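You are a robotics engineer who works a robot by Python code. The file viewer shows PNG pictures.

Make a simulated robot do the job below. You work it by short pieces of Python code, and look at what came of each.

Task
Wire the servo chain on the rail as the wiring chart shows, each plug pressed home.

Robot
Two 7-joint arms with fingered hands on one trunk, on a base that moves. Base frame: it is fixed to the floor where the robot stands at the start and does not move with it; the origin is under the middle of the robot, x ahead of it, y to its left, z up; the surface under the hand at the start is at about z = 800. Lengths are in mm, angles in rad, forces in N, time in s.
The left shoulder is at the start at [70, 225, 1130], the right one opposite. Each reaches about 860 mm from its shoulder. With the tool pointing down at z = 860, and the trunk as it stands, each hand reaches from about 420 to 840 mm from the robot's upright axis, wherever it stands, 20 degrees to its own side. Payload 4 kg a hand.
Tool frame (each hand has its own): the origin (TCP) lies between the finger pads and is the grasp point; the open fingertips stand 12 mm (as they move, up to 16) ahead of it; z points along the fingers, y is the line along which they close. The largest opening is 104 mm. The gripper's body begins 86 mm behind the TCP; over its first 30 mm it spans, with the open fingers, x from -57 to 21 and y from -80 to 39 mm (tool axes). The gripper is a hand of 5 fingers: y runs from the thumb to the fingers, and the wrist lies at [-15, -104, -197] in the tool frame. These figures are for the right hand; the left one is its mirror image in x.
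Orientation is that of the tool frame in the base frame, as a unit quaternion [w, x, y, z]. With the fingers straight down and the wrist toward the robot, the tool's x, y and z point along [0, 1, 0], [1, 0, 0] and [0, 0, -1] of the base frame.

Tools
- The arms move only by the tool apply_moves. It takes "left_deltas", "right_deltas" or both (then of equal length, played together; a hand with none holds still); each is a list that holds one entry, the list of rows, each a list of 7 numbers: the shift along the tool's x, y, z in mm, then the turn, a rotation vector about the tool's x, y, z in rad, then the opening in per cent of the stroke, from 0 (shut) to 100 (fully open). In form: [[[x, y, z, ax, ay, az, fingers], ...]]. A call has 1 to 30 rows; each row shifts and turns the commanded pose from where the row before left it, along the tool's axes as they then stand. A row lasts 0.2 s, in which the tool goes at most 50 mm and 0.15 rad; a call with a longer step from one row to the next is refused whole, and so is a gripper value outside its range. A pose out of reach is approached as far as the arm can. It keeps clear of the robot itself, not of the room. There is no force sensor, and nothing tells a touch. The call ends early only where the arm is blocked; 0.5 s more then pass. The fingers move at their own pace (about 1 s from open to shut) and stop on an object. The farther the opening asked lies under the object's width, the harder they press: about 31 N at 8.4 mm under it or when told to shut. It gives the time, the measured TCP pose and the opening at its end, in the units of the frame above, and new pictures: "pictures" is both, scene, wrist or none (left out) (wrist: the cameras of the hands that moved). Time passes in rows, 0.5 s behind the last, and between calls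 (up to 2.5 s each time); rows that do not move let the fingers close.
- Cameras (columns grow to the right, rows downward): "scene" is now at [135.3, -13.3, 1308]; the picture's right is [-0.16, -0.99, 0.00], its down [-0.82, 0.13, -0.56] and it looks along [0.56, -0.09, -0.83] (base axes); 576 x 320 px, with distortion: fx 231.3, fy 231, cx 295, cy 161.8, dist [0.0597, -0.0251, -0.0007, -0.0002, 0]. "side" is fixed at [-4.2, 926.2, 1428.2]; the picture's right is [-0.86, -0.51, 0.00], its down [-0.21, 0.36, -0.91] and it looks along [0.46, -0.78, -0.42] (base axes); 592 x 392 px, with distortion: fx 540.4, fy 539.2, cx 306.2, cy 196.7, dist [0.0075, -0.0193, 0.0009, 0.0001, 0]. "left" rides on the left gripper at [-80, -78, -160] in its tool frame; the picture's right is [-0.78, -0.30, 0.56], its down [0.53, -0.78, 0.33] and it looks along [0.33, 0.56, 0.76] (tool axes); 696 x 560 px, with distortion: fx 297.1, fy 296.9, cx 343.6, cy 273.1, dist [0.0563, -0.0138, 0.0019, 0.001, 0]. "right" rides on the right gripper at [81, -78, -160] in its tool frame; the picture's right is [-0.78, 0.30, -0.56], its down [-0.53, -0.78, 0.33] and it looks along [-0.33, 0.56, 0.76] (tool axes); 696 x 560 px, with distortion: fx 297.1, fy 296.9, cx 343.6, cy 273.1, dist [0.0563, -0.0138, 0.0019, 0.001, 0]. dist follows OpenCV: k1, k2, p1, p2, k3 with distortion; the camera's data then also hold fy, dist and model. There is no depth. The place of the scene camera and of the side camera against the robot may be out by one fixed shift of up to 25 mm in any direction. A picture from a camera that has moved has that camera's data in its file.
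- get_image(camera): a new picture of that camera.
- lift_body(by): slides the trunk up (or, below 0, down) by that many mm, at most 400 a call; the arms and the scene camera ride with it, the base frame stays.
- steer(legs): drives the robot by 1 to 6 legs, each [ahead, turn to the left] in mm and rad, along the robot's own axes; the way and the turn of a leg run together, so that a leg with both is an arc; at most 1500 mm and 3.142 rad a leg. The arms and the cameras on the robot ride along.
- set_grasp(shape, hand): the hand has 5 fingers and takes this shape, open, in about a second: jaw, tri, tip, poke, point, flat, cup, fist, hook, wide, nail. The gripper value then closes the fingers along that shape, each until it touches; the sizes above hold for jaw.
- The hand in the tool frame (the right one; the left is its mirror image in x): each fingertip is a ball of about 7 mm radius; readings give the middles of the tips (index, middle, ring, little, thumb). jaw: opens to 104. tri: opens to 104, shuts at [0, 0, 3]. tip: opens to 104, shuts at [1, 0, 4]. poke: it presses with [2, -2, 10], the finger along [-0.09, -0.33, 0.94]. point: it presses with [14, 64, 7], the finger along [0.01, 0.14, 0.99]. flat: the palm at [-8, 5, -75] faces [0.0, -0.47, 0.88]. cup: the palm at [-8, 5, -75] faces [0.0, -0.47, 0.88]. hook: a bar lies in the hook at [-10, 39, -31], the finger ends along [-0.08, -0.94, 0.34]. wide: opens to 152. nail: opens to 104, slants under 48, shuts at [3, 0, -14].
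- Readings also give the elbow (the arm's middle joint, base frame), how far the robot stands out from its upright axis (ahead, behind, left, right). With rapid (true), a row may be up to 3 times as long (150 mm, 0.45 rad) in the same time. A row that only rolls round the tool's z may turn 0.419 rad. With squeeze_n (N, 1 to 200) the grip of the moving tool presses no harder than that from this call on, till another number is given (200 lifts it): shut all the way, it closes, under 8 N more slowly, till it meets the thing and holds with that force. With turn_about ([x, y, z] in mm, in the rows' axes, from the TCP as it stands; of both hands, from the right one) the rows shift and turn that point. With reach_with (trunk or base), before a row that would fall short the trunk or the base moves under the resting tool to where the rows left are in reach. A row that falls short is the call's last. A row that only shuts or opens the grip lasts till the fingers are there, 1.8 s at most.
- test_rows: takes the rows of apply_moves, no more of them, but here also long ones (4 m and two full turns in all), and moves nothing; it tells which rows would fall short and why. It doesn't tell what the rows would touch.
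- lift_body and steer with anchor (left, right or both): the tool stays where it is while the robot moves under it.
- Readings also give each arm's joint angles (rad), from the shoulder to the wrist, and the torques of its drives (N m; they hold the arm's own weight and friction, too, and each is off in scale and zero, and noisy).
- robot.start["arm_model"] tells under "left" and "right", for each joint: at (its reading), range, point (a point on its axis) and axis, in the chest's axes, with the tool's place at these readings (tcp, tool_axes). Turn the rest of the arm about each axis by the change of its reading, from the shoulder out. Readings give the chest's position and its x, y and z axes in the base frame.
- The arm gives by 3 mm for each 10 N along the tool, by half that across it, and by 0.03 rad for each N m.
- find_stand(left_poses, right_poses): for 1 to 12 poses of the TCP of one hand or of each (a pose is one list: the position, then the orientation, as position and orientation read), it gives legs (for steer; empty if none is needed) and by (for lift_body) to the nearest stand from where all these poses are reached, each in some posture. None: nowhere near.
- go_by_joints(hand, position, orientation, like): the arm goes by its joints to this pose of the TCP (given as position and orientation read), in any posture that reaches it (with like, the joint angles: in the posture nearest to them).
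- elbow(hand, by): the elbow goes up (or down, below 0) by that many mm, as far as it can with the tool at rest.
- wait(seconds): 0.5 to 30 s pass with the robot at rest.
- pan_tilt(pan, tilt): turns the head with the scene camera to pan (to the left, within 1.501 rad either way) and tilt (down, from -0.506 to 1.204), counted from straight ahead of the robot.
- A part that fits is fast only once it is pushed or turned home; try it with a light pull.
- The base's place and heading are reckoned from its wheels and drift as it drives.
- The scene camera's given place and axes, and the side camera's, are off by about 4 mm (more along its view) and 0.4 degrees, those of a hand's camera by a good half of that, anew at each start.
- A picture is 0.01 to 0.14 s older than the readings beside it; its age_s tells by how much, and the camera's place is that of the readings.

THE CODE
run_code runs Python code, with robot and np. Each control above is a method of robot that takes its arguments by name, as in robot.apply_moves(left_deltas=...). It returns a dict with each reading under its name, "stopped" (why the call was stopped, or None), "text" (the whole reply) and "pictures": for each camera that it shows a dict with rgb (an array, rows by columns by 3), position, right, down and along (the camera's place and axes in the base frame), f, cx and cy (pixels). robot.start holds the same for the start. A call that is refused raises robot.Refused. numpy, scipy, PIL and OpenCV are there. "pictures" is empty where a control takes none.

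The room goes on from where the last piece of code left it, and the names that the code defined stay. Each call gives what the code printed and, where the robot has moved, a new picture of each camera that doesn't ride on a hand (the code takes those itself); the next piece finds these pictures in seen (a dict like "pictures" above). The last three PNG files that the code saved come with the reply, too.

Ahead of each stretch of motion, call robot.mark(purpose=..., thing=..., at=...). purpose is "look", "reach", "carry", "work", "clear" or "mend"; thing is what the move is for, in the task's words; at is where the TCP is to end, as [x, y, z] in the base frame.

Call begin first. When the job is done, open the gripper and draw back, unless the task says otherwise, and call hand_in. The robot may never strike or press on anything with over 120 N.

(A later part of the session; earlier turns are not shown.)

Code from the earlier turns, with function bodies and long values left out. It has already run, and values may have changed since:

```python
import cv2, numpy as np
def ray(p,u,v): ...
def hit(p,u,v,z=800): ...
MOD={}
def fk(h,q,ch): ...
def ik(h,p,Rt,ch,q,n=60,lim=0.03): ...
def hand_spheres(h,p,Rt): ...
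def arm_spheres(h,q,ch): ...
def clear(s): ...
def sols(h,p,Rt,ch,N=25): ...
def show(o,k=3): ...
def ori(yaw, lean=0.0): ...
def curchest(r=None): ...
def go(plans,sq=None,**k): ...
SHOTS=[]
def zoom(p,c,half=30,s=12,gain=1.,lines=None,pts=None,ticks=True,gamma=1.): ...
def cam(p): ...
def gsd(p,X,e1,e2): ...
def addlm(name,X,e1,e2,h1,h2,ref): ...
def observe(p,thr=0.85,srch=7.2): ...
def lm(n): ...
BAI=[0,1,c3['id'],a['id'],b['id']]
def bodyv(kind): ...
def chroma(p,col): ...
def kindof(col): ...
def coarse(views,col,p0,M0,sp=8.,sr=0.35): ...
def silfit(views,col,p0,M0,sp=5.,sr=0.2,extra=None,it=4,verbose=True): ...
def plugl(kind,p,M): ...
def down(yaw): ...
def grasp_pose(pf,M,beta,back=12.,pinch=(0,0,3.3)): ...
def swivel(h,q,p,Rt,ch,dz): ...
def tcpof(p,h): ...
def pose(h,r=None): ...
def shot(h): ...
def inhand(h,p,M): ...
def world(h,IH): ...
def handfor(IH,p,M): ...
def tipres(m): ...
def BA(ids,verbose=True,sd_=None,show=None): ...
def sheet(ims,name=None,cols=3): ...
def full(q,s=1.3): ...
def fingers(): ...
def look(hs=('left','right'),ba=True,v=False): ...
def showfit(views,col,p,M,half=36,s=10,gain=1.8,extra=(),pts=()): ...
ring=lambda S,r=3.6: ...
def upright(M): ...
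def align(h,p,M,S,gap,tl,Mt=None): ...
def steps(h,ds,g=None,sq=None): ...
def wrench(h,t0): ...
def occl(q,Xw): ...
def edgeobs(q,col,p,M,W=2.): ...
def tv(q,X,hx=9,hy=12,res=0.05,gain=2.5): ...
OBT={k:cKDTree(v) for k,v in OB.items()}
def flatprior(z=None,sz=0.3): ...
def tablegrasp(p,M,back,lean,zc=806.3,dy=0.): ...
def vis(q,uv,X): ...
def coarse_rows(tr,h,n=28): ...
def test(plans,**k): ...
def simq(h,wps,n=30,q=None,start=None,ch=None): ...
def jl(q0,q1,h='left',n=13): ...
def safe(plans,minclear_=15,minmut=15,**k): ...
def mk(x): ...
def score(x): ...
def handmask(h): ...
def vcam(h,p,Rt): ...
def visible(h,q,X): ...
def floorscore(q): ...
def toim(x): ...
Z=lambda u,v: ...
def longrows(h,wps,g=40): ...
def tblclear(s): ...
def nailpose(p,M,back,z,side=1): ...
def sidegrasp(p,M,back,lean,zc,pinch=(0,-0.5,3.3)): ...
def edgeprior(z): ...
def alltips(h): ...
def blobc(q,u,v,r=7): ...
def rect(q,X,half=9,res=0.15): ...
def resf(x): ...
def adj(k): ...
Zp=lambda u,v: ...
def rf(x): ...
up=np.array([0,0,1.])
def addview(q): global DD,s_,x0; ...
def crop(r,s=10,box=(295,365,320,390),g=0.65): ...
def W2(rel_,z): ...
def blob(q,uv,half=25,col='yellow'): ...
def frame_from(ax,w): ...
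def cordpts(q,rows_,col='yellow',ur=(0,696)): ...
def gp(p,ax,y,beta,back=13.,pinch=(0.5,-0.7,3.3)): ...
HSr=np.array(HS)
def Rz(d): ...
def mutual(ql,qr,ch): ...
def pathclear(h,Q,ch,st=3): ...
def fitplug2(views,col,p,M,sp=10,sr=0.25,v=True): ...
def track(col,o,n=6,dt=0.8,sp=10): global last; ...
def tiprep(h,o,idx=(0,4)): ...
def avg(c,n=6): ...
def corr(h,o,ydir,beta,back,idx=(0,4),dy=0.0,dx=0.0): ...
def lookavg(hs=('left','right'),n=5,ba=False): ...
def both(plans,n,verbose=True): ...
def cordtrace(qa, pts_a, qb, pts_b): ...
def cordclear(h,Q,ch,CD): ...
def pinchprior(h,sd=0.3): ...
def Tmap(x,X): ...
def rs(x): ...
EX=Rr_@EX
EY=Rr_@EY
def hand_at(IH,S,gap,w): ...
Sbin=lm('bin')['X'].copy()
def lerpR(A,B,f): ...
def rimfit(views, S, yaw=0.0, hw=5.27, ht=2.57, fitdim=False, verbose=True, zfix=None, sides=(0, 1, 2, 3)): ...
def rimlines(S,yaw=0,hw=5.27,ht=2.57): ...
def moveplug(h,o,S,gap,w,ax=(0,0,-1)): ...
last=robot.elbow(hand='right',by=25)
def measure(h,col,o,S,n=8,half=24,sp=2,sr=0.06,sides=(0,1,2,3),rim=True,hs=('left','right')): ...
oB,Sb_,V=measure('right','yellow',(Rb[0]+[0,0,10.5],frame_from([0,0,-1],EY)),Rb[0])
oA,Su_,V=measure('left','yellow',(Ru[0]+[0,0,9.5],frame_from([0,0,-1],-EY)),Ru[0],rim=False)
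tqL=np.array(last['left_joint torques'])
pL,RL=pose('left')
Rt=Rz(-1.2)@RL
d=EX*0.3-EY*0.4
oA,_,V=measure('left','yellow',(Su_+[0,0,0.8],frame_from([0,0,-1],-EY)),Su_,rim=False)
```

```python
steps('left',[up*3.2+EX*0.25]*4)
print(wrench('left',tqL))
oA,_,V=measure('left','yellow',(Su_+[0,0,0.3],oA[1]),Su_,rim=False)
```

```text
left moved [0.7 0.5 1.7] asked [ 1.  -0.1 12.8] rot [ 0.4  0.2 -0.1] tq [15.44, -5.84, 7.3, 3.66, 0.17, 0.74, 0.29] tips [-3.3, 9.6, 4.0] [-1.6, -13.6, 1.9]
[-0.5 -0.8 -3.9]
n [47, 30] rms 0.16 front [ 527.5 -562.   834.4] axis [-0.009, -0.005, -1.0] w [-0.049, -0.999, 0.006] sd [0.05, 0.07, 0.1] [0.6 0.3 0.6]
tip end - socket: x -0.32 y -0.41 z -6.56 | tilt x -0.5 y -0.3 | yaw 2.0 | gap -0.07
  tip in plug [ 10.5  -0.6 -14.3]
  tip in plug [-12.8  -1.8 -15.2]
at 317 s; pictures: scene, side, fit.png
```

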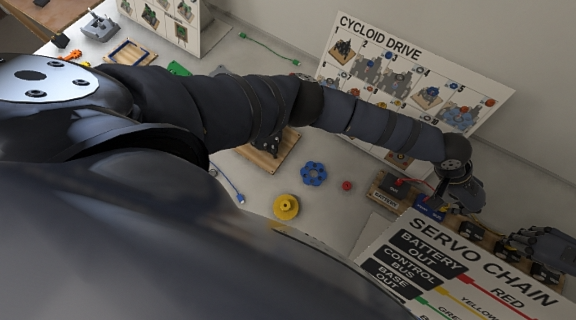

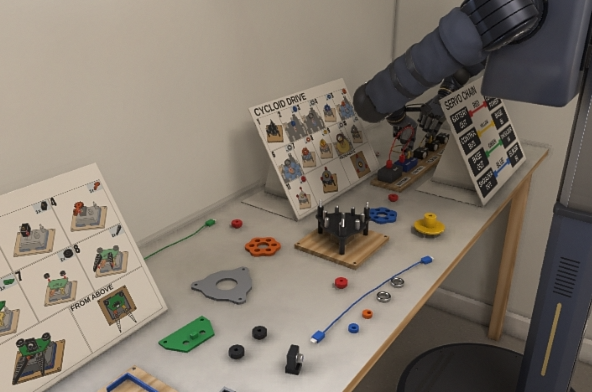

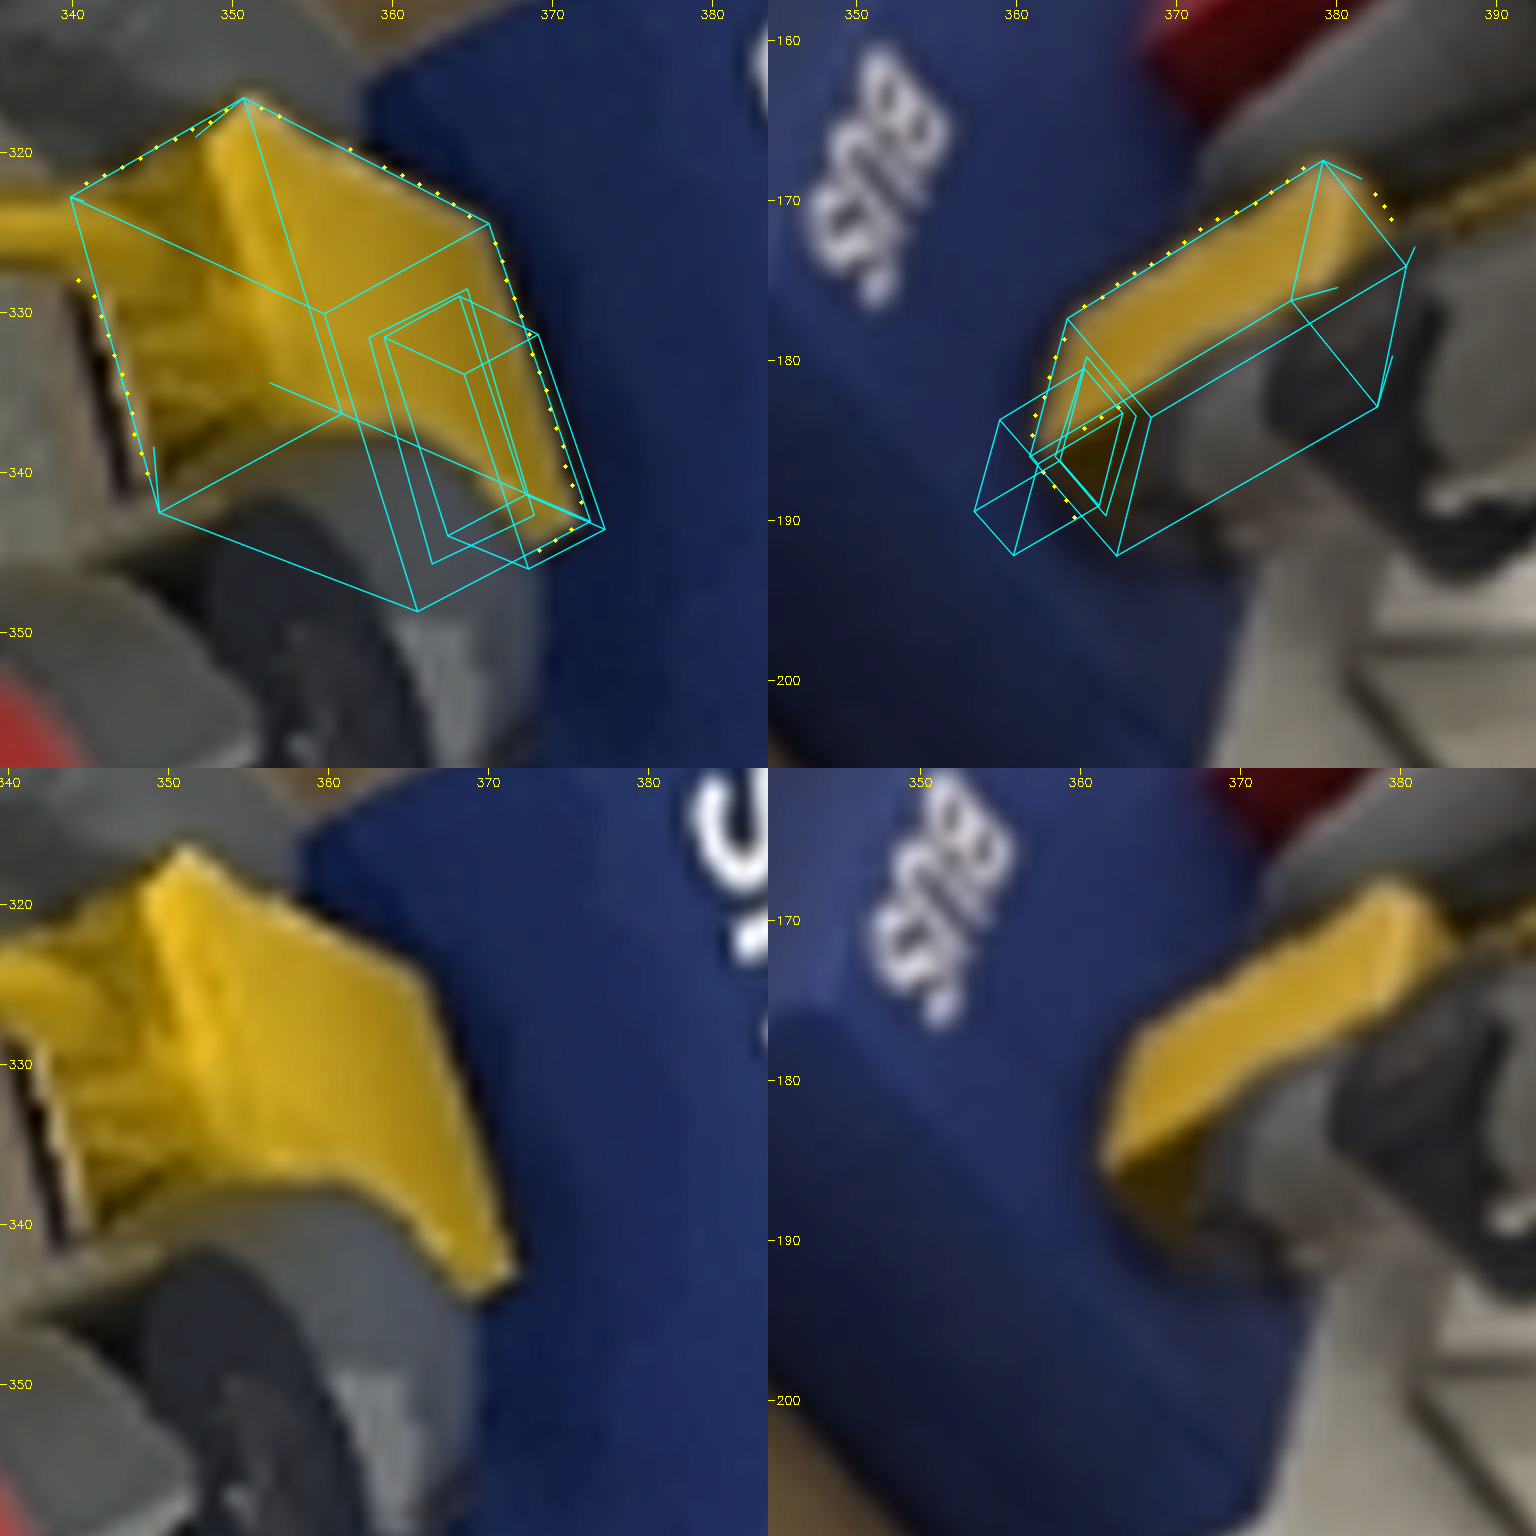

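```python
idsR=[s['id'] for s in SHOTS if s['id']>=146 and s['hand']=='right' and s['id'] in BAI]; idsL=[s['id'] for s in SHOTS if s['id']>=146 and s['hand']=='left' and s['id'] in BAI]
print(idsR[:3],idsR[-1],idsL[0])
qa=cam(SHOTS[idsR[0]]); qb=cam(SHOTS[idsR[-1]]); ql=cam(SHOTS[idsL[0]])
Sbout=lm('bout')['X']
g_in=Sbout+(Sbout-Sbin)/25.1*65; g_out=g_in+(Sbout-Sbin); print(g_in,g_out)
print(hit(qa,247,484,837.2),hit(qa,224,548,837.2))
sheet([zoom(q,(g_in+g_out)/2,half=70,s=6,gain=2,lines=rimlines(g_in)+rimlines(g_out)) for q in (qa,qb,ql)],'fit.png',cols=2)
ch=curchest()
for nm,S_ in (('bout',Sbout),('sin',g_in),('sout',g_out)):
    for yb in ((90,-15),(90,0),(180,0),(180,12),(180,-15)):
        if nm!='sin' and yb[0]==90: continue
        print(nm,yb); show(sols('right',S_+[0,0,19],ori(*yb),ch),3)
```

```text
[147, 149, 151] 183 146
[ 507.5 -818.9  836.2] [ 505.7 -844.   836. ]
[ 506.7 -818.7  837.2] [ 505.6 -844.1  837.2]
bout (180, 0)
  n 19
   (66, 'chart') 0.45 [1.24, 0.87, -1.91, 1.21, -1.36, 1.56, 0.29] [ 370.8 -798.2 1235. ]
   (61, 'chart') 0.17 [1.09, 0.89, -1.65, 1.21, 1.64, -1.66, -2.83] [ 355.2 -800.6 1211.2]
   (66, 'chart') 0.15 [1.25, 0.87, -1.93, 1.21, 1.79, -1.55, -2.85] [ 372.1 -797.9 1237. ]
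bout (180, 12)
  n 2
   (67, 'chart') 0.26 [1.19, -0.14, 1.84, 1.12, -1.82, -1.62, 2.08] [ 488.3 -539.8 1188.2]
   (11, 'chart') 0.11 [0.72, 0.85, -0.96, 1.12, -1.74, 1.89, 0.08] [ 319.6 -790.3 1150.6]
bout (180, -15)
  n 15
   (67, 'chart') 0.37 [1.2, 0.81, -1.87, 1.26, 1.59, -1.64, -2.58] [ 383.3 -784.2 1222. ]
   (63, 'chart') 0.3 [1.11, 0.82, -1.71, 1.26, 1.5, -1.71, -2.58] [ 373.  -786.  1206.4]
   (26, 'chart') 0.13 [0.88, 0.81, -1.31, 1.26, 1.27, -1.87, -2.61] [ 348.9 -781.7 1165.3]
sin (90, -15)
  n 14
   (50, 'wallR') 0.61 [1.15, 0.96, -1.95, 0.75, -0.62, 1.4, 1.11] [ 340.7 -814.4 1225. ]
   (46, 'chart') 0.51 [1.04, 0.98, -1.7, 0.75, 2.35, -1.44, -1.98] [ 329.7 -815.9 1211.9]
   (50, 'wallR') 0.28 [1.28, 0.92, -2.28, 0.75, -0.38, 1.36, 1.03] [ 358.1 -808.7 1241.1]
sin (90, 0)
  n 17
   (47, 'chart') 0.38 [1.11, 1.17, -1.83, 1.06, 2.49, -1.13, -2.13] [ 283.3 -845.4 1245.3]
   (42, 'chart') 0.48 [0.98, 1.18, -1.62, 1.06, 2.38, -1.16, -2.09] [ 273.9 -845.4 1233.6]
   (41, 'chart') 0.5 [0.96, 1.18, -1.59, 1.06, 2.36, -1.17, -2.08] [ 272.6 -845.3 1231.7]
sin (180, 0)
  n 5
   (81, 'chart') 0.03 [1.5, 0.76, -2.54, 1.05, -0.95, 1.35, 0.01] [ 405.1 -780.8 1281. ]
   (13, 'chart') 0.2 [0.88, -0.07, 1.26, 1.05, -1.38, -1.81, 2.18] [ 441.6 -560.1 1110.4]
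   (-13, 'chart') 0.09 [0.79, -0.03, 1.07, 1.05, -1.19, -1.91, 2.21] [ 422.4 -570.1 1089.5]
sin (180, 12)
  n 7
   (57, 'wallR') 0.44 [1.25, 0.89, -2.01, 0.91, -1.14, 1.57, -0.17] [ 366.1 -802.2 1237.2]
   (57, 'wallR') 0.1 [1.43, 0.8, -2.46, 0.91, 2.32, -1.44, 2.89] [ 394.6 -787.4 1265.6]
   (57, 'wallR') 0.05 [1.32, 0.87, -2.17, 0.91, 2.11, -1.52, 2.95] [ 375.2 -798.6 1247.7]
sin (180, -15)
  n 14
   (78, 'chart') 0.36 [1.36, 0.81, -2.21, 1.14, -1.38, 1.49, 0.38] [ 391.9 -787.2 1254.3]
   (66, 'chart') 0.25 [1.14, 0.88, -1.78, 1.14, 1.51, -1.66, -2.75] [ 363.3 -797.6 1217.5]
   (71, 'chart') 0.25 [1.18, 0.87, -1.85, 1.14, 1.55, -1.63, -2.75] [ 367.4 -796.8 1223.5]
sout (180, 0)
  n 5
   (65, 'wallR') 0.4 [1.14, -0.01, 1.75, 0.97, -1.85, -1.54, 2.19] [ 477.8 -584.4 1172.8]
   (38, 'chart') 0.31 [0.98, -0.01, 1.45, 0.97, -1.55, -1.7, 2.17] [ 456.6 -581.2 1134.7]
   (3, 'chart') 0.16 [0.85, 0.03, 1.16, 0.97, -1.27, -1.85, 2.19] [ 431.3 -589.6 1103. ]
sout (180, 12)
  n 9
   (32, 'wallR') 0.16 [0.97, 0.13, 1.41, 0.8, -1.41, -1.85, 2.09] [ 445.9 -627.7 1135.8]
   (32, 'wallR') 0.16 [1.33, 0.83, -2.28, 0.8, 2.2, -1.52, 2.84] [ 382.9 -792.7 1247.3]
   (32, 'wallR') 0.11 [1.19, 0.89, -1.92, 0.8, 1.94, -1.62, 2.9] [ 363.6 -800.5 1226.5]
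sout (180, -15)
  n 16
   (76, 'chart') 0.18 [1.22, 0.87, -1.94, 1.08, 1.59, -1.59, -2.82] [ 369.3 -798.1 1231. ]
   (66, 'chart') 0.18 [1.15, 0.89, -1.8, 1.08, 1.51, -1.64, -2.82] [ 361.1 -799.9 1219.8]
   (83, 'chart') 0.17 [1.38, 0.81, -2.26, 1.08, 1.79, -1.47, -2.84] [ 391.2 -788.3 1256.8]
at 317 s; pictures: fit.png
```

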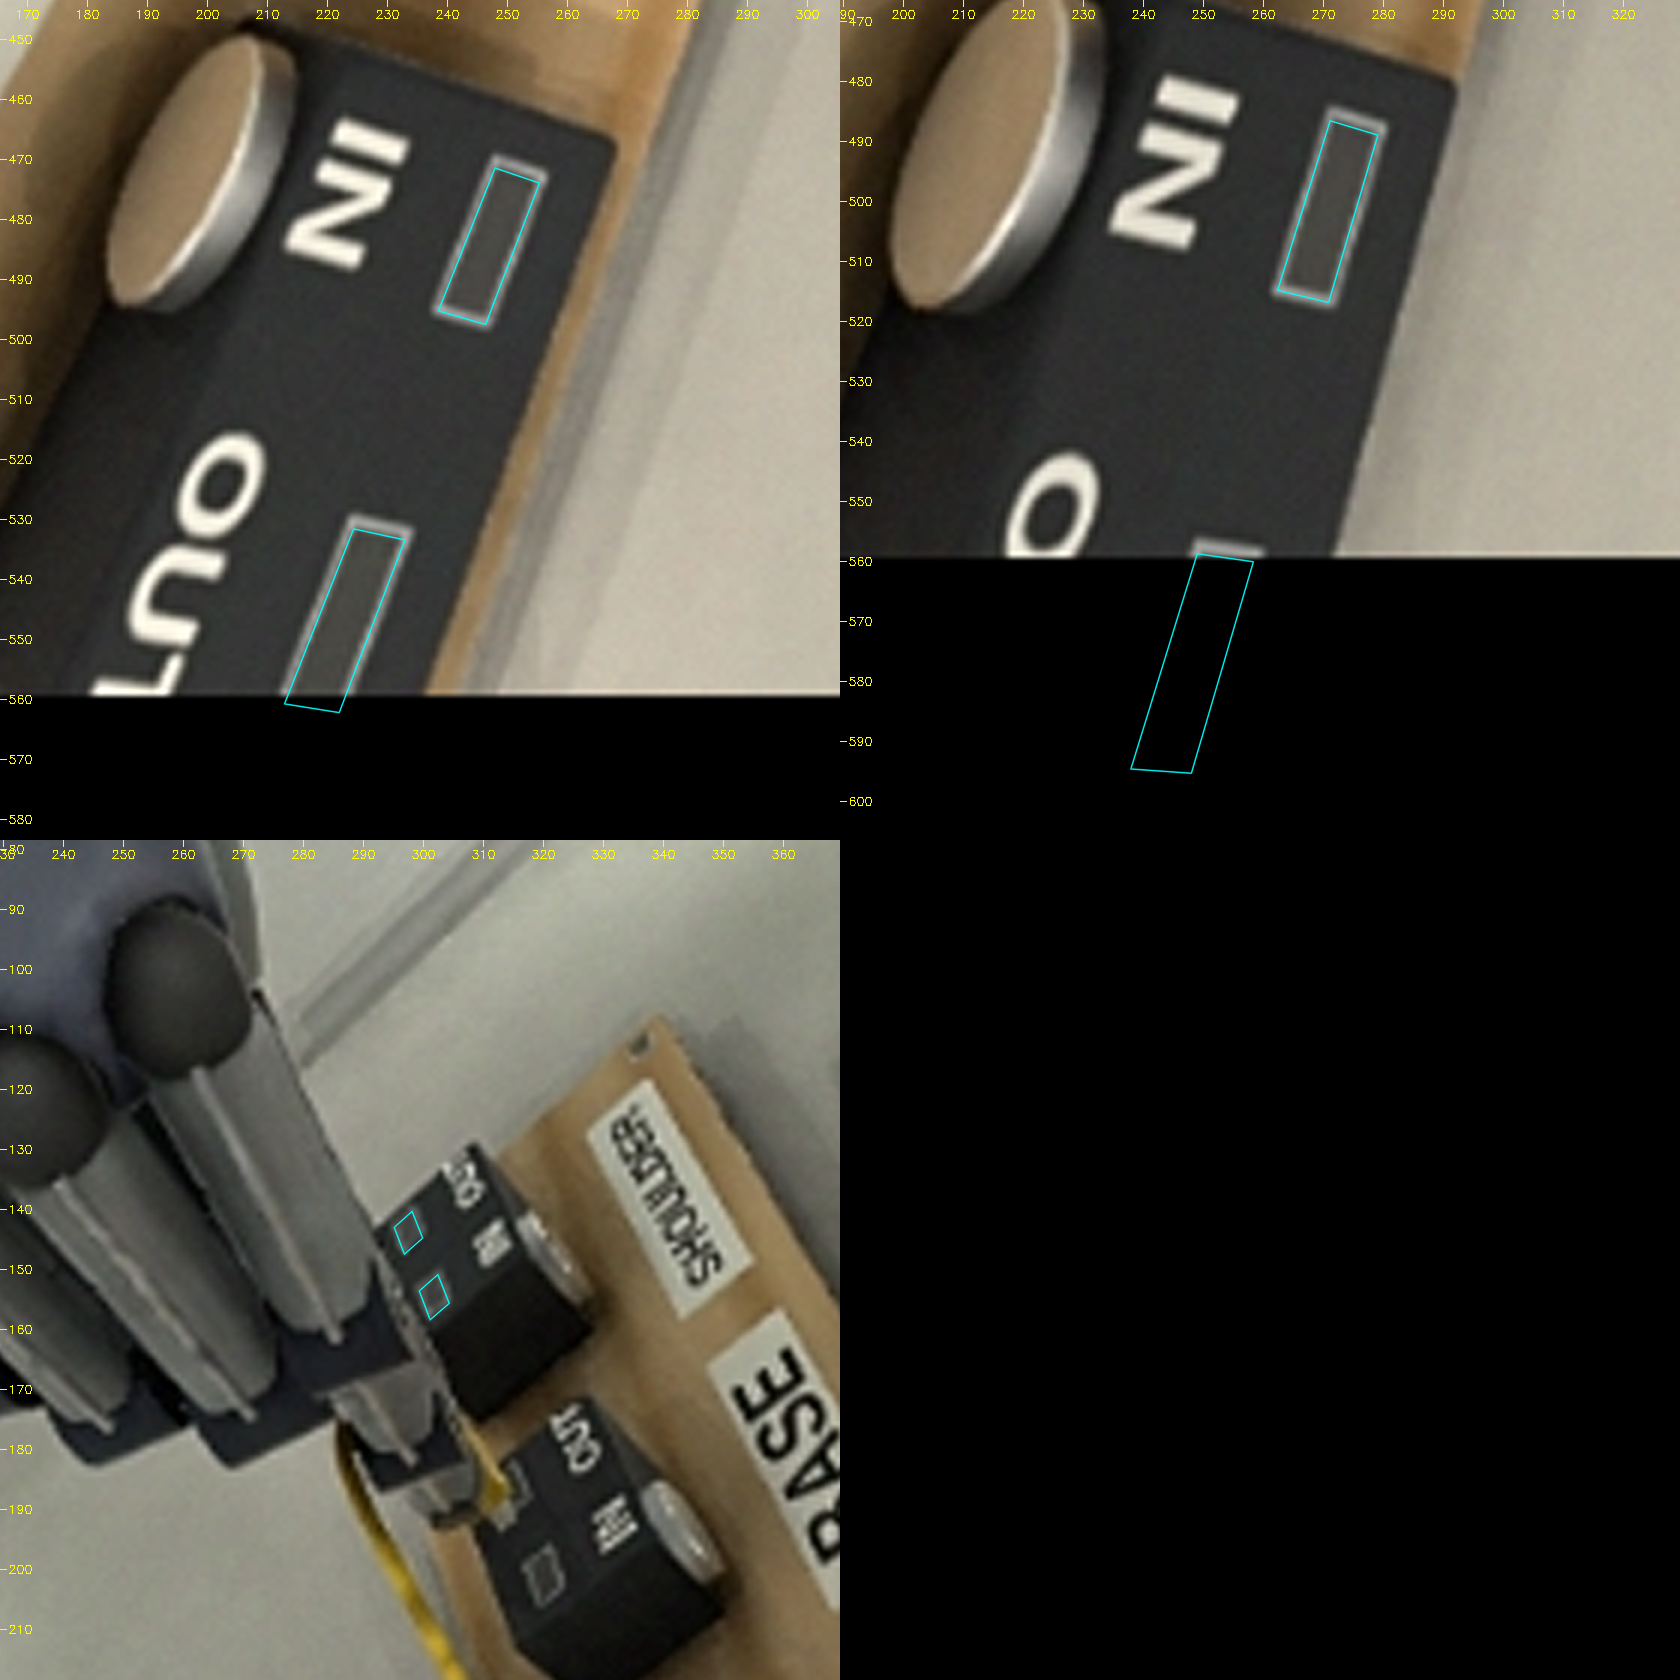

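```python
Rs=rimfit([qa,qb,ql],np.array([506.9,-818.6,837.0]),hw=5.42,ht=2.65); Ssin=Rs[0]
Rs2=rimfit([qa,ql],Ssin-EY*25,hw=5.42,ht=2.65,sides=(0,1,2),zfix=Ssin[2]); Ssout=Rs2[0]
Rb2=rimfit([qa,ql],Sbout,hw=5.42,ht=2.65,zfix=837.15); Sbout=Rb2[0]
print(Ssin,Ssout,Sbout,Ssin-Ssout,Sb_-Sbout)
ch=curchest(); pL,RL=pose('left'); pR,RR=pose('right')
for yb,p in (((90,-22),(625,-540,1030)),((90,-10),(600,-600,1100)),((90,0),(560,-700,1100))):
    print(yb,p); show(sols('right',np.array(p,float),ori(*yb),ch,N=30),6)
```

```text
rim [ 506.9 -818.5  837.1] yaw 0.0  score 1.54
rim [ 504.9 -843.4  837.1] yaw 0.0  score 0.76
rim [ 512.2 -753.7  837.1] yaw 0.0  score 0.71
[ 506.9 -818.5  837.1] [ 504.9 -843.4  837.1] [ 512.2 -753.7  837.1] [ 2.  24.8  0. ] [ 2.1 24.6 -0. ]
(90, -22) (625, -540, 1030)
  n 25
   (26, 'cyc') 0.58 [1.43, 0.71, -1.67, 1.24, 2.28, -1.37, -1.08] [ 421.9 -763.2 1275.1]
   (26, 'cyc') 0.48 [1.19, 0.69, -1.26, 1.24, 2.01, -1.52, -0.98] [ 412.3 -757.8 1222.8]
   (26, 'cyc') 0.4 [1.09, 0.66, -1.07, 1.24, 1.89, -1.61, -0.94] [ 409.1 -749.4 1198.5]
   (26, 'cyc') 0.6 [1.41, 0.71, -1.63, 1.24, 2.26, -1.38, -1.07] [ 421.  -763.4 1270.7]
   (26, 'cyc') 0.45 [1.15, 0.68, -1.18, 1.24, 1.96, -1.56, -0.96] [ 410.8 -754.7 1212.4]
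   (26, 'cyc') 0.47 [1.18, 0.69, -1.22, 1.24, 1.99, -1.54, -0.97] [ 411.7 -756.6 1218.6]
(90, -10) (600, -600, 1100)
  n 19
   (111, 'cyc') 0.53 [1.72, 0.98, -1.86, 1.54, 2.33, -1.26, -1.15] [ 354.2 -820.1 1339. ]
   (111, 'cyc') 0.59 [1.63, 0.99, -1.73, 1.54, 2.27, -1.3, -1.12] [ 352.8 -821.8 1324.4]
   (111, 'cyc') 0.57 [1.36, 0.99, -1.33, 1.54, 2.09, -1.43, -1.02] [ 350.8 -820.6 1277.5]
   (111, 'cyc') 0.61 [1.43, 1.0, -1.45, 1.54, 2.14, -1.4, -1.05] [ 351.  -821.9 1291. ]
   (111, 'chart') 0.44 [1.13, 0.93, -0.99, 1.54, 1.94, -1.57, -0.96] [ 352.3 -810.5 1234.8]
   (95, 'chart') 0.38 [1.05, 0.9, -0.87, 1.54, 1.88, -1.63, -0.94] [ 353.8 -804.4 1218.9]
(90, 0) (560, -700, 1100)
  n 24
   (85, 'wallR') 0.59 [1.23, 1.28, -1.2, 1.63, 2.09, -1.42, -1.29] [ 260.3 -858.1 1284.2]
   (84, 'wallR') 0.61 [1.32, 1.29, -1.32, 1.63, 2.12, -1.39, -1.3] [ 260.2 -858.9 1292.9]
   (85, 'wallR') 0.58 [1.2, 1.28, -1.17, 1.63, 2.09, -1.43, -1.28] [ 260.4 -857.9 1281.9]
   (84, 'wallR') 0.61 [1.76, 1.29, -1.87, 1.63, 2.25, -1.29, -1.38] [ 262.  -858.9 1330.7]
   (84, 'wallR') 0.65 [1.47, 1.3, -1.5, 1.63, 2.16, -1.36, -1.32] [ 260.4 -859.5 1305.3]
   (84, 'wallR') 0.66 [1.5, 1.3, -1.53, 1.63, 2.17, -1.35, -1.33] [ 260.4 -859.6 1307.8]
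at 317 s; pictures: none, as the robot has not moved
```

```python
import inspect
print(list(OBT.keys()))
print(MOD['right']['rg'],MOD['left']['rg'])
S_=avg('scene',4);D_=avg('side',4)
sheet([full(S_,2.2)],'a.png');sheet([full(D_,2.2)],'b.png')
sheet([full(avg('left',3),1.1),full(avg('right',3),1.1)],'c.png',cols=2)
```

```text
['chart', 'cyc', 'grip', 'wallR', 'wallB', 'drive']
[[-1.2  3. ]
 [-0.4  2.6]
 [-2.6  2.6]
 [ 0.   2.5]
 [-2.9  2.9]
 [-2.   2. ]
 [-3.   3. ]] [[-1.2  3. ]
 [-0.4  2.6]
 [-2.6  2.6]
 [ 0.   2.5]
 [-2.9  2.9]
 [-2.   2. ]
 [-3.   3. ]]
at 317 s; pictures: a.png, b.png, c.png
```

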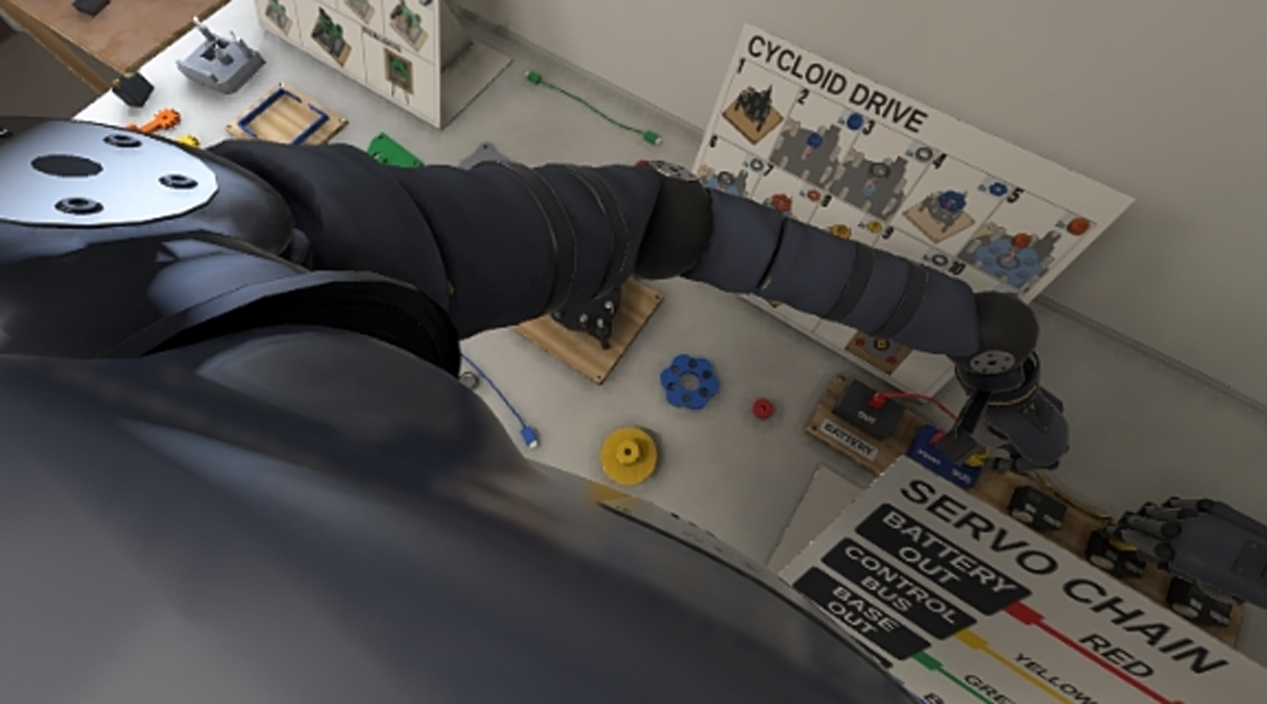

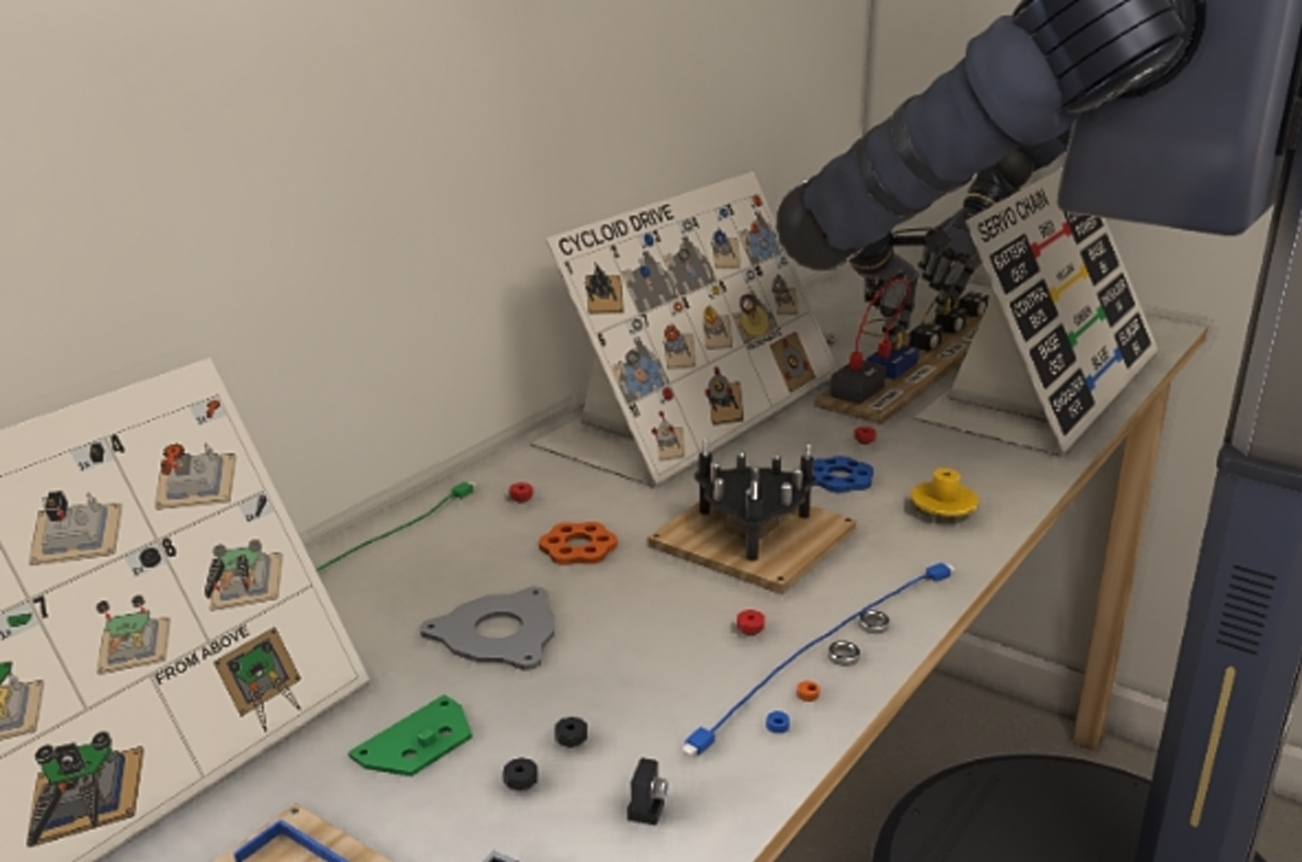

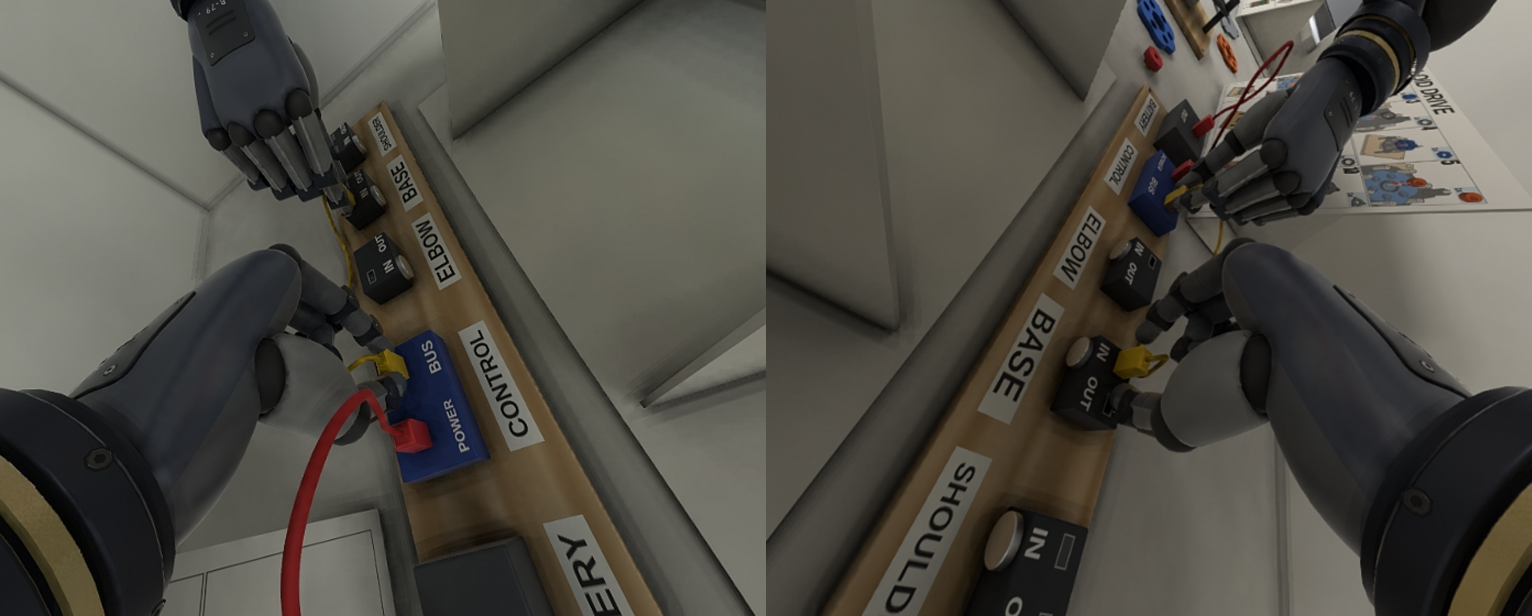

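```python
for k,t in OBT.items():
    print(k,t.data.min(0).round(),t.data.max(0).round())
g=OBT['grip'].data
for z0 in (800,900,1000,1060):
    s=g[(g[:,2]>z0)&(g[:,2]<z0+15)]; 
    if len(s):
        e=s[s[:,1]<s[:,1].min()+25]; print(z0,e.min(0).round(),e.max(0).round())
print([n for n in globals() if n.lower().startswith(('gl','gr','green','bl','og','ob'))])
print(curchest()); print(fk('left',last['left_joint angles'],curchest())[2].round())
sheet([zoom(S_,(243,35),half=20,s=14),zoom(S_,(297,62),half=20,s=14)],'a.png',cols=2)
print(hit(S_,243,35,807),hit(S_,297,62,807))
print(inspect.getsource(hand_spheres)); print(HSr.round(0))
```

```text
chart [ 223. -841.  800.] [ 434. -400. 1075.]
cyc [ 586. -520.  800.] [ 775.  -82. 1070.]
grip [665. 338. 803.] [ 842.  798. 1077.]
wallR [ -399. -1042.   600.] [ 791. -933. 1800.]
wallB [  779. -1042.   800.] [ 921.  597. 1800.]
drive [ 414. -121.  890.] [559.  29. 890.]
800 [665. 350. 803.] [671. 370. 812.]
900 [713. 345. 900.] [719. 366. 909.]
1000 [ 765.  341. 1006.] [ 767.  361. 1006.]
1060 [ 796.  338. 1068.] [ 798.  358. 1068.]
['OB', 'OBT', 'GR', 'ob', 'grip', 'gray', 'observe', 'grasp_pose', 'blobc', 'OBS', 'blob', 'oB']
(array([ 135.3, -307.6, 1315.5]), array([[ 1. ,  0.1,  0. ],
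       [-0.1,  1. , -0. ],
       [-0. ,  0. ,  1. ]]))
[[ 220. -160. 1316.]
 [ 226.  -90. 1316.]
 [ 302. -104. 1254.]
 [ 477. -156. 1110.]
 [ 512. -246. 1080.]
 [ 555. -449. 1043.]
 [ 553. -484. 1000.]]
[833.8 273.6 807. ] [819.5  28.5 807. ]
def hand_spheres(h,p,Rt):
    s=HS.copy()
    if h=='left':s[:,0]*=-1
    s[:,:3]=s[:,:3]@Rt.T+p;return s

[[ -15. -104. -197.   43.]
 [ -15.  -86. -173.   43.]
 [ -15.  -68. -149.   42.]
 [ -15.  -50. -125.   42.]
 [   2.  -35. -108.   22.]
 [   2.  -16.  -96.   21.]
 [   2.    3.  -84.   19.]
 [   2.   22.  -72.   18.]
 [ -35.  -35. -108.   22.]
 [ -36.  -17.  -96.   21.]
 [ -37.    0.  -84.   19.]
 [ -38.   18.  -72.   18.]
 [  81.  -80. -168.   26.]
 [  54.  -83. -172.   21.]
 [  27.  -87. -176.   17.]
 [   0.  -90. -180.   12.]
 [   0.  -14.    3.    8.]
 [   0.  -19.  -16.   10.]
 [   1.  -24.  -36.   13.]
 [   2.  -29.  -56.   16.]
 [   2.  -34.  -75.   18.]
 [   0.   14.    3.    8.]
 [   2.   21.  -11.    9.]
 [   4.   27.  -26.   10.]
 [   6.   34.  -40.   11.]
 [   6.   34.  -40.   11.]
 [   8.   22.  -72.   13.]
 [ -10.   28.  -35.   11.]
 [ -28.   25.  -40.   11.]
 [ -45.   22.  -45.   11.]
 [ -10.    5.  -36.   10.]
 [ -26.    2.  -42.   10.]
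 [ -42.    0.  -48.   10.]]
at 317 s; pictures: a.png
```

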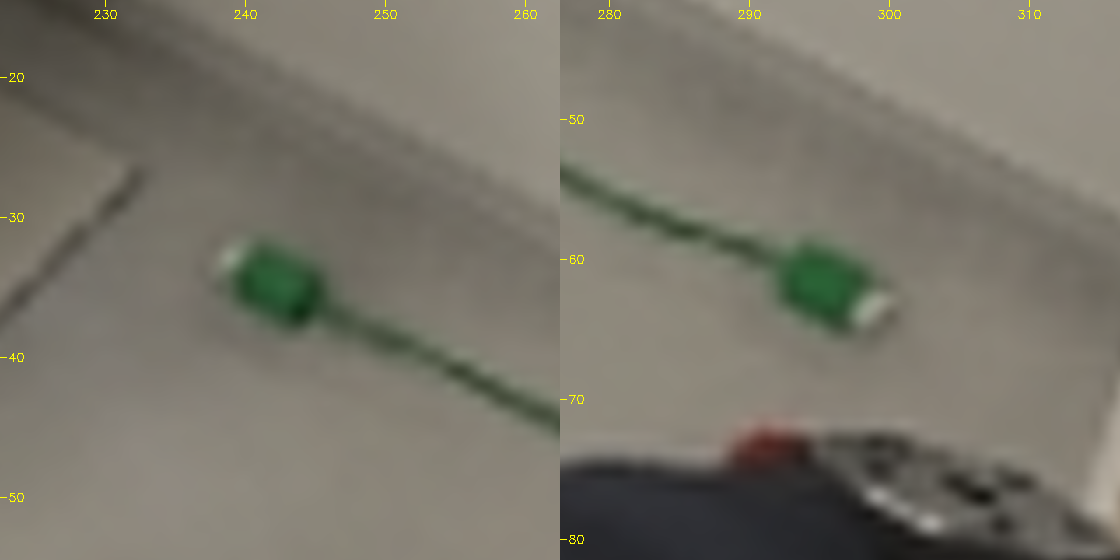

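```python
ch0=curchest(); ql=np.array(last['left_joint angles']); qr=np.array(last['right_joint angles'])
gLc=np.array([833.8,273.6,807.])
for lean in (0,-15,-30):
  for z in (1315,1250,1180,1100):
    ch=(np.array([ch0[0][0],ch0[0][1],z]),ch0[1])
    o=sols('left',gLc+[0,3,8],ori(0,lean),ch,8)
    print(lean,z,end=''); show(o,1)
print('green R')
for lean in (0,15):
  for z in (1315,1250):
    ch=(np.array([ch0[0][0],ch0[0][1],z]),ch0[1])
    o=sols('left',np.array([819.5,28.5,815]),ori(0,lean),ch,8)
    print(lean,z,end=''); show(o,1)
```

```text
0 1315  n 0
0 1250  n 0
0 1180  n 0
0 1100  n 0
-15 1315  n 0
-15 1250  n 0
-15 1180  n 7
   (15, 'wallB') 0.5 [1.25, 0.92, -1.68, 0.53, 1.88, -0.54, -0.55] [ 454.3  139.  1110.8]
-15 1100  n 6
   (15, 'wallB') 0.41 [1.63, 1.0, -2.16, 0.74, 2.0, -0.55, -0.42] [ 443.7  159.  1100.8]
-30 1315  n 0
-30 1250  n 7
   (15, 'wallB') 0.47 [0.86, 0.75, -0.78, 0.51, 0.75, -0.49, -0.29] [ 446.   103.8 1097.1]
-30 1180  n 7
   (15, 'wallB') 0.77 [0.86, 0.9, -0.79, 0.81, 0.72, -0.69, -0.16] [ 422.7  141.8 1050.2]
-30 1100  n 6
   (15, 'wallB') 0.94 [0.87, 0.95, -0.6, 0.97, 0.68, -0.91, -0.23] [415.4 154.7 983.6]
green R
0 1315  n 5
   (8, 'wallB') 0.87 [0.84, 0.74, -1.19, 0.9, 1.05, -0.5, 0.28] [ 441.3   97.9 1148.7]
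0 1250  n 8
   (8, 'wallB') 1.09 [0.7, 0.77, -0.77, 1.12, 0.85, -0.78, 0.23] [ 417.3  111.2 1070.6]
15 1315  n 6
   (8, 'wallB') 0.46 [1.17, 0.69, -2.11, 0.68, -0.15, 0.33, 2.31] [ 484.1   83.2 1201.9]
15 1250  n 6
   (8, 'wallB') 0.74 [0.59, 0.34, 0.26, 0.96, 0.61, -1.12, -0.4] [ 425.5    6.2 1004.5]
at 317 s; pictures: none, as the robot has not moved
```

```python
def chz(z): return (np.array([ch0[0][0],ch0[0][1],z]),ch0[1])
q0=np.array([1.25, 0.92, -1.68, 0.53, 1.88, -0.54, -0.55])
for z in (1180,1150,1100,1050):
  for yaw,lean in ((2,-5),(2,-10),(2,-15),(8,-5),(8,-10)):
    q,e=ik('left',gLc+[0,4,-10+0],ori(yaw,lean),chz(z),q0,80,0.0)
    p,R,pts,_=fk('left',q,chz(z))
    print(z,yaw,lean,'e %.4f'%e,np.round(q,2),'reach',round(np.linalg.norm(pts[5]-pts[1])),{k:round(v) for k,v in clear(arm_spheres('left',q,chz(z))).items() if v<80})
print(np.linalg.norm(pts[3]-pts[1])+np.linalg.norm(pts[5]-pts[3]))
# chest's lower front corner from the side picture
for y in (-150,-200,-250):
    o,d=ray(D_,1060/2.2,200/2.2); print(o+d*(y-o[1])/d[1])
```

```text
1180 2 -5 e 0.0382 [ 1.2  0.7 -1.3  0.   2.1 -0.8 -1. ] reach 641 {'grip': 42, 'wallB': 12}
1180 2 -10 e 0.0012 [ 1.2  0.7 -1.5  0.1  2.1 -0.7 -0.9] reach 641 {'grip': 34, 'wallB': 15}
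1180 2 -15 e 0.0001 [ 1.2  0.9 -1.7  0.5  1.9 -0.5 -0.6] reach 632 {'grip': 48, 'wallB': 14}
1180 8 -5 e 0.0129 [ 1.2  0.7 -1.5  0.1  2.1 -0.7 -0.7] reach 641 {'grip': 30, 'wallB': 17}
1180 8 -10 e 0.0002 [ 1.2  0.8 -1.6  0.3  2.  -0.6 -0.5] reach 637 {'grip': 43, 'wallB': 14}
1150 2 -5 e 0.0072 [ 1.2  0.8 -1.5  0.1  2.1 -0.8 -0.9] reach 641 {'grip': 20, 'wallB': 17}
1150 2 -10 e 0.0001 [ 1.3  0.9 -1.6  0.4  2.  -0.6 -0.6] reach 634 {'grip': 34, 'wallB': 15}
1150 2 -15 e 0.0002 [ 1.3  0.9 -1.7  0.6  1.8 -0.5 -0.4] reach 624 {'grip': 48, 'wallB': 14}
1150 8 -5 e 0.0002 [ 1.2  0.8 -1.6  0.3  2.  -0.7 -0.6] reach 638 {'grip': 27, 'wallB': 14}
1150 8 -10 e 0.0001 [ 1.3  0.9 -1.7  0.5  1.9 -0.6 -0.4] reach 629 {'grip': 42, 'wallB': 14}
1100 2 -5 e 0.0001 [ 1.4  0.9 -1.6  0.4  2.  -0.8 -0.6] reach 634 {'grip': 18, 'wallB': 15}
1100 2 -10 e 0.0001 [ 1.4  1.  -1.7  0.6  1.9 -0.7 -0.5] reach 623 {'grip': 34, 'wallB': 15}
1100 2 -15 e 0.0001 [ 1.4  1.  -1.8  0.7  1.7 -0.6 -0.3] reach 613 {'grip': 48, 'wallB': 14}
1100 8 -5 e 0.0001 [ 1.4  1.  -1.7  0.5  1.9 -0.7 -0.4] reach 627 {'grip': 27, 'wallB': 14}
1100 8 -10 e 0.0001 [ 1.4  1.  -1.8  0.7  1.8 -0.7 -0.2] reach 619 {'grip': 43, 'wallB': 14}
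1050 2 -5 e 0.0001 [ 1.5  1.  -1.6  0.6  1.9 -0.8 -0.5] reach 627 {'grip': 18, 'wallB': 15}
1050 2 -10 e 0.0000 [ 1.5  1.  -1.8  0.7  1.8 -0.8 -0.4] reach 617 {'grip': 34, 'wallB': 15}
1050 2 -15 e 0.0000 [ 1.6  1.1 -1.8  0.8  1.7 -0.7 -0.3] reach 607 {'grip': 48, 'wallB': 14}
1050 8 -5 e 0.0000 [ 1.5  1.  -1.7  0.6  1.8 -0.8 -0.3] reach 621 {'grip': 27, 'wallB': 14}
1050 8 -10 e 0.0000 [ 1.6  1.  -1.8  0.7  1.7 -0.7 -0.2] reach 612 {'grip': 43, 'wallB': 14}
641.2783307592576
[ 233.4 -150.  1172.5]
[ 244.4 -200.  1160.7]
[ 255.4 -250.  1148.8]
at 317 s; pictures: none, as the robot has not moved
```

```python
def flip(q): q=np.array(q,float); return np.r_[q[:4],q[4]-np.pi*np.sign(q[4]),-q[5],q[6]-np.pi*np.sign(q[6])]
def rep(h,q,ch,tag=''):
    rg=MOD[h]['rg'];p,R,pts,_=fk(h,q,ch)
    print(tag,h,np.round(q,2).tolist(),'mg %.2f'%np.minimum(q-rg[:,0],rg[:,1]-q).min(),'elb',pts[3].round(),{k:round(v) for k,v in clear(arm_spheres(h,q,ch)).items() if v<70})
pr,Rr=pose('right')
s1=simq('right',[(pr+up*60,Rr),(np.array([540,-715,1010.]),ori(90,-5))],n=12); q1=s1[2][-1]; rep('right',q1,ch0,'lifted')
for rdy in ([600,-650,1200],[600,-650,1250],[560,-650,1200]):
    q2=simq('right',[(np.array(rdy,float),ori(90,-20))],n=12,q=q1,start=fk('right',q1,ch0)[:2])[2][-1]; q2=flip(q2); q2,e=ik('right',np.array(rdy,float),ori(90,-20),ch0,q2)
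    rep('right',q2,ch0,str(rdy)); rep('right',q2,chz(1130),'  lowered')
    Q=np.linspace(q1,q2,20); print('  joint path',pathclear('right',Q,ch0,1),[fk('right',q,ch0)[0].round().tolist() for q in Q[::4]])
```

```text
lifted right [1.48, 1.27, -1.79, 1.54, 2.24, -1.23, -1.5] mg 0.62 elb [ 270. -857. 1300.] {}
[600, -650, 1200] right [1.78, 0.93, -1.7, 1.26, -0.74, 1.7, 2.07] mg 0.30 elb [ 367. -810. 1356.] {}
  lowered right [1.78, 0.93, -1.7, 1.26, -0.74, 1.7, 2.07] mg 0.30 elb [ 367. -810. 1171.] {'chart': 42}
  joint path (-9.186217384684117, 'wallB') [[540.0, -715.0, 1010.0], [712.0, -798.0, 1048.0], [829.0, -768.0, 1202.0], [801.0, -632.0, 1296.0], [681.0, -578.0, 1241.0]]
[600, -650, 1250] right [1.85, 0.9, -1.67, 1.21, -0.72, 1.79, 2.13] mg 0.22 elb [ 370. -804. 1374.] {}
  lowered right [1.85, 0.9, -1.67, 1.21, -0.72, 1.79, 2.13] mg 0.22 elb [ 370. -804. 1189.] {'chart': 56}
  joint path (-13.086271045716664, 'wallB') [[540.0, -715.0, 1010.0], [722.0, -798.0, 1062.0], [838.0, -764.0, 1237.0], [800.0, -625.0, 1342.0], [678.0, -576.0, 1287.0]]
[560, -650, 1200] right [1.79, 1.06, -1.69, 1.45, -0.75, 1.67, 2.13] mg 0.34 elb [ 331. -831. 1352.] {}
  lowered right [1.79, 1.06, -1.69, 1.45, -0.75, 1.67, 2.13] mg 0.34 elb [ 331. -831. 1167.] {'chart': 47}
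  joint path (-8.578416229820562, 'wallB') [[540.0, -715.0, 1010.0], [702.0, -793.0, 1049.0], [811.0, -759.0, 1204.0], [771.0, -625.0, 1300.0], [641.0, -575.0, 1246.0]]
at 317 s; pictures: none, as the robot has not moved
```

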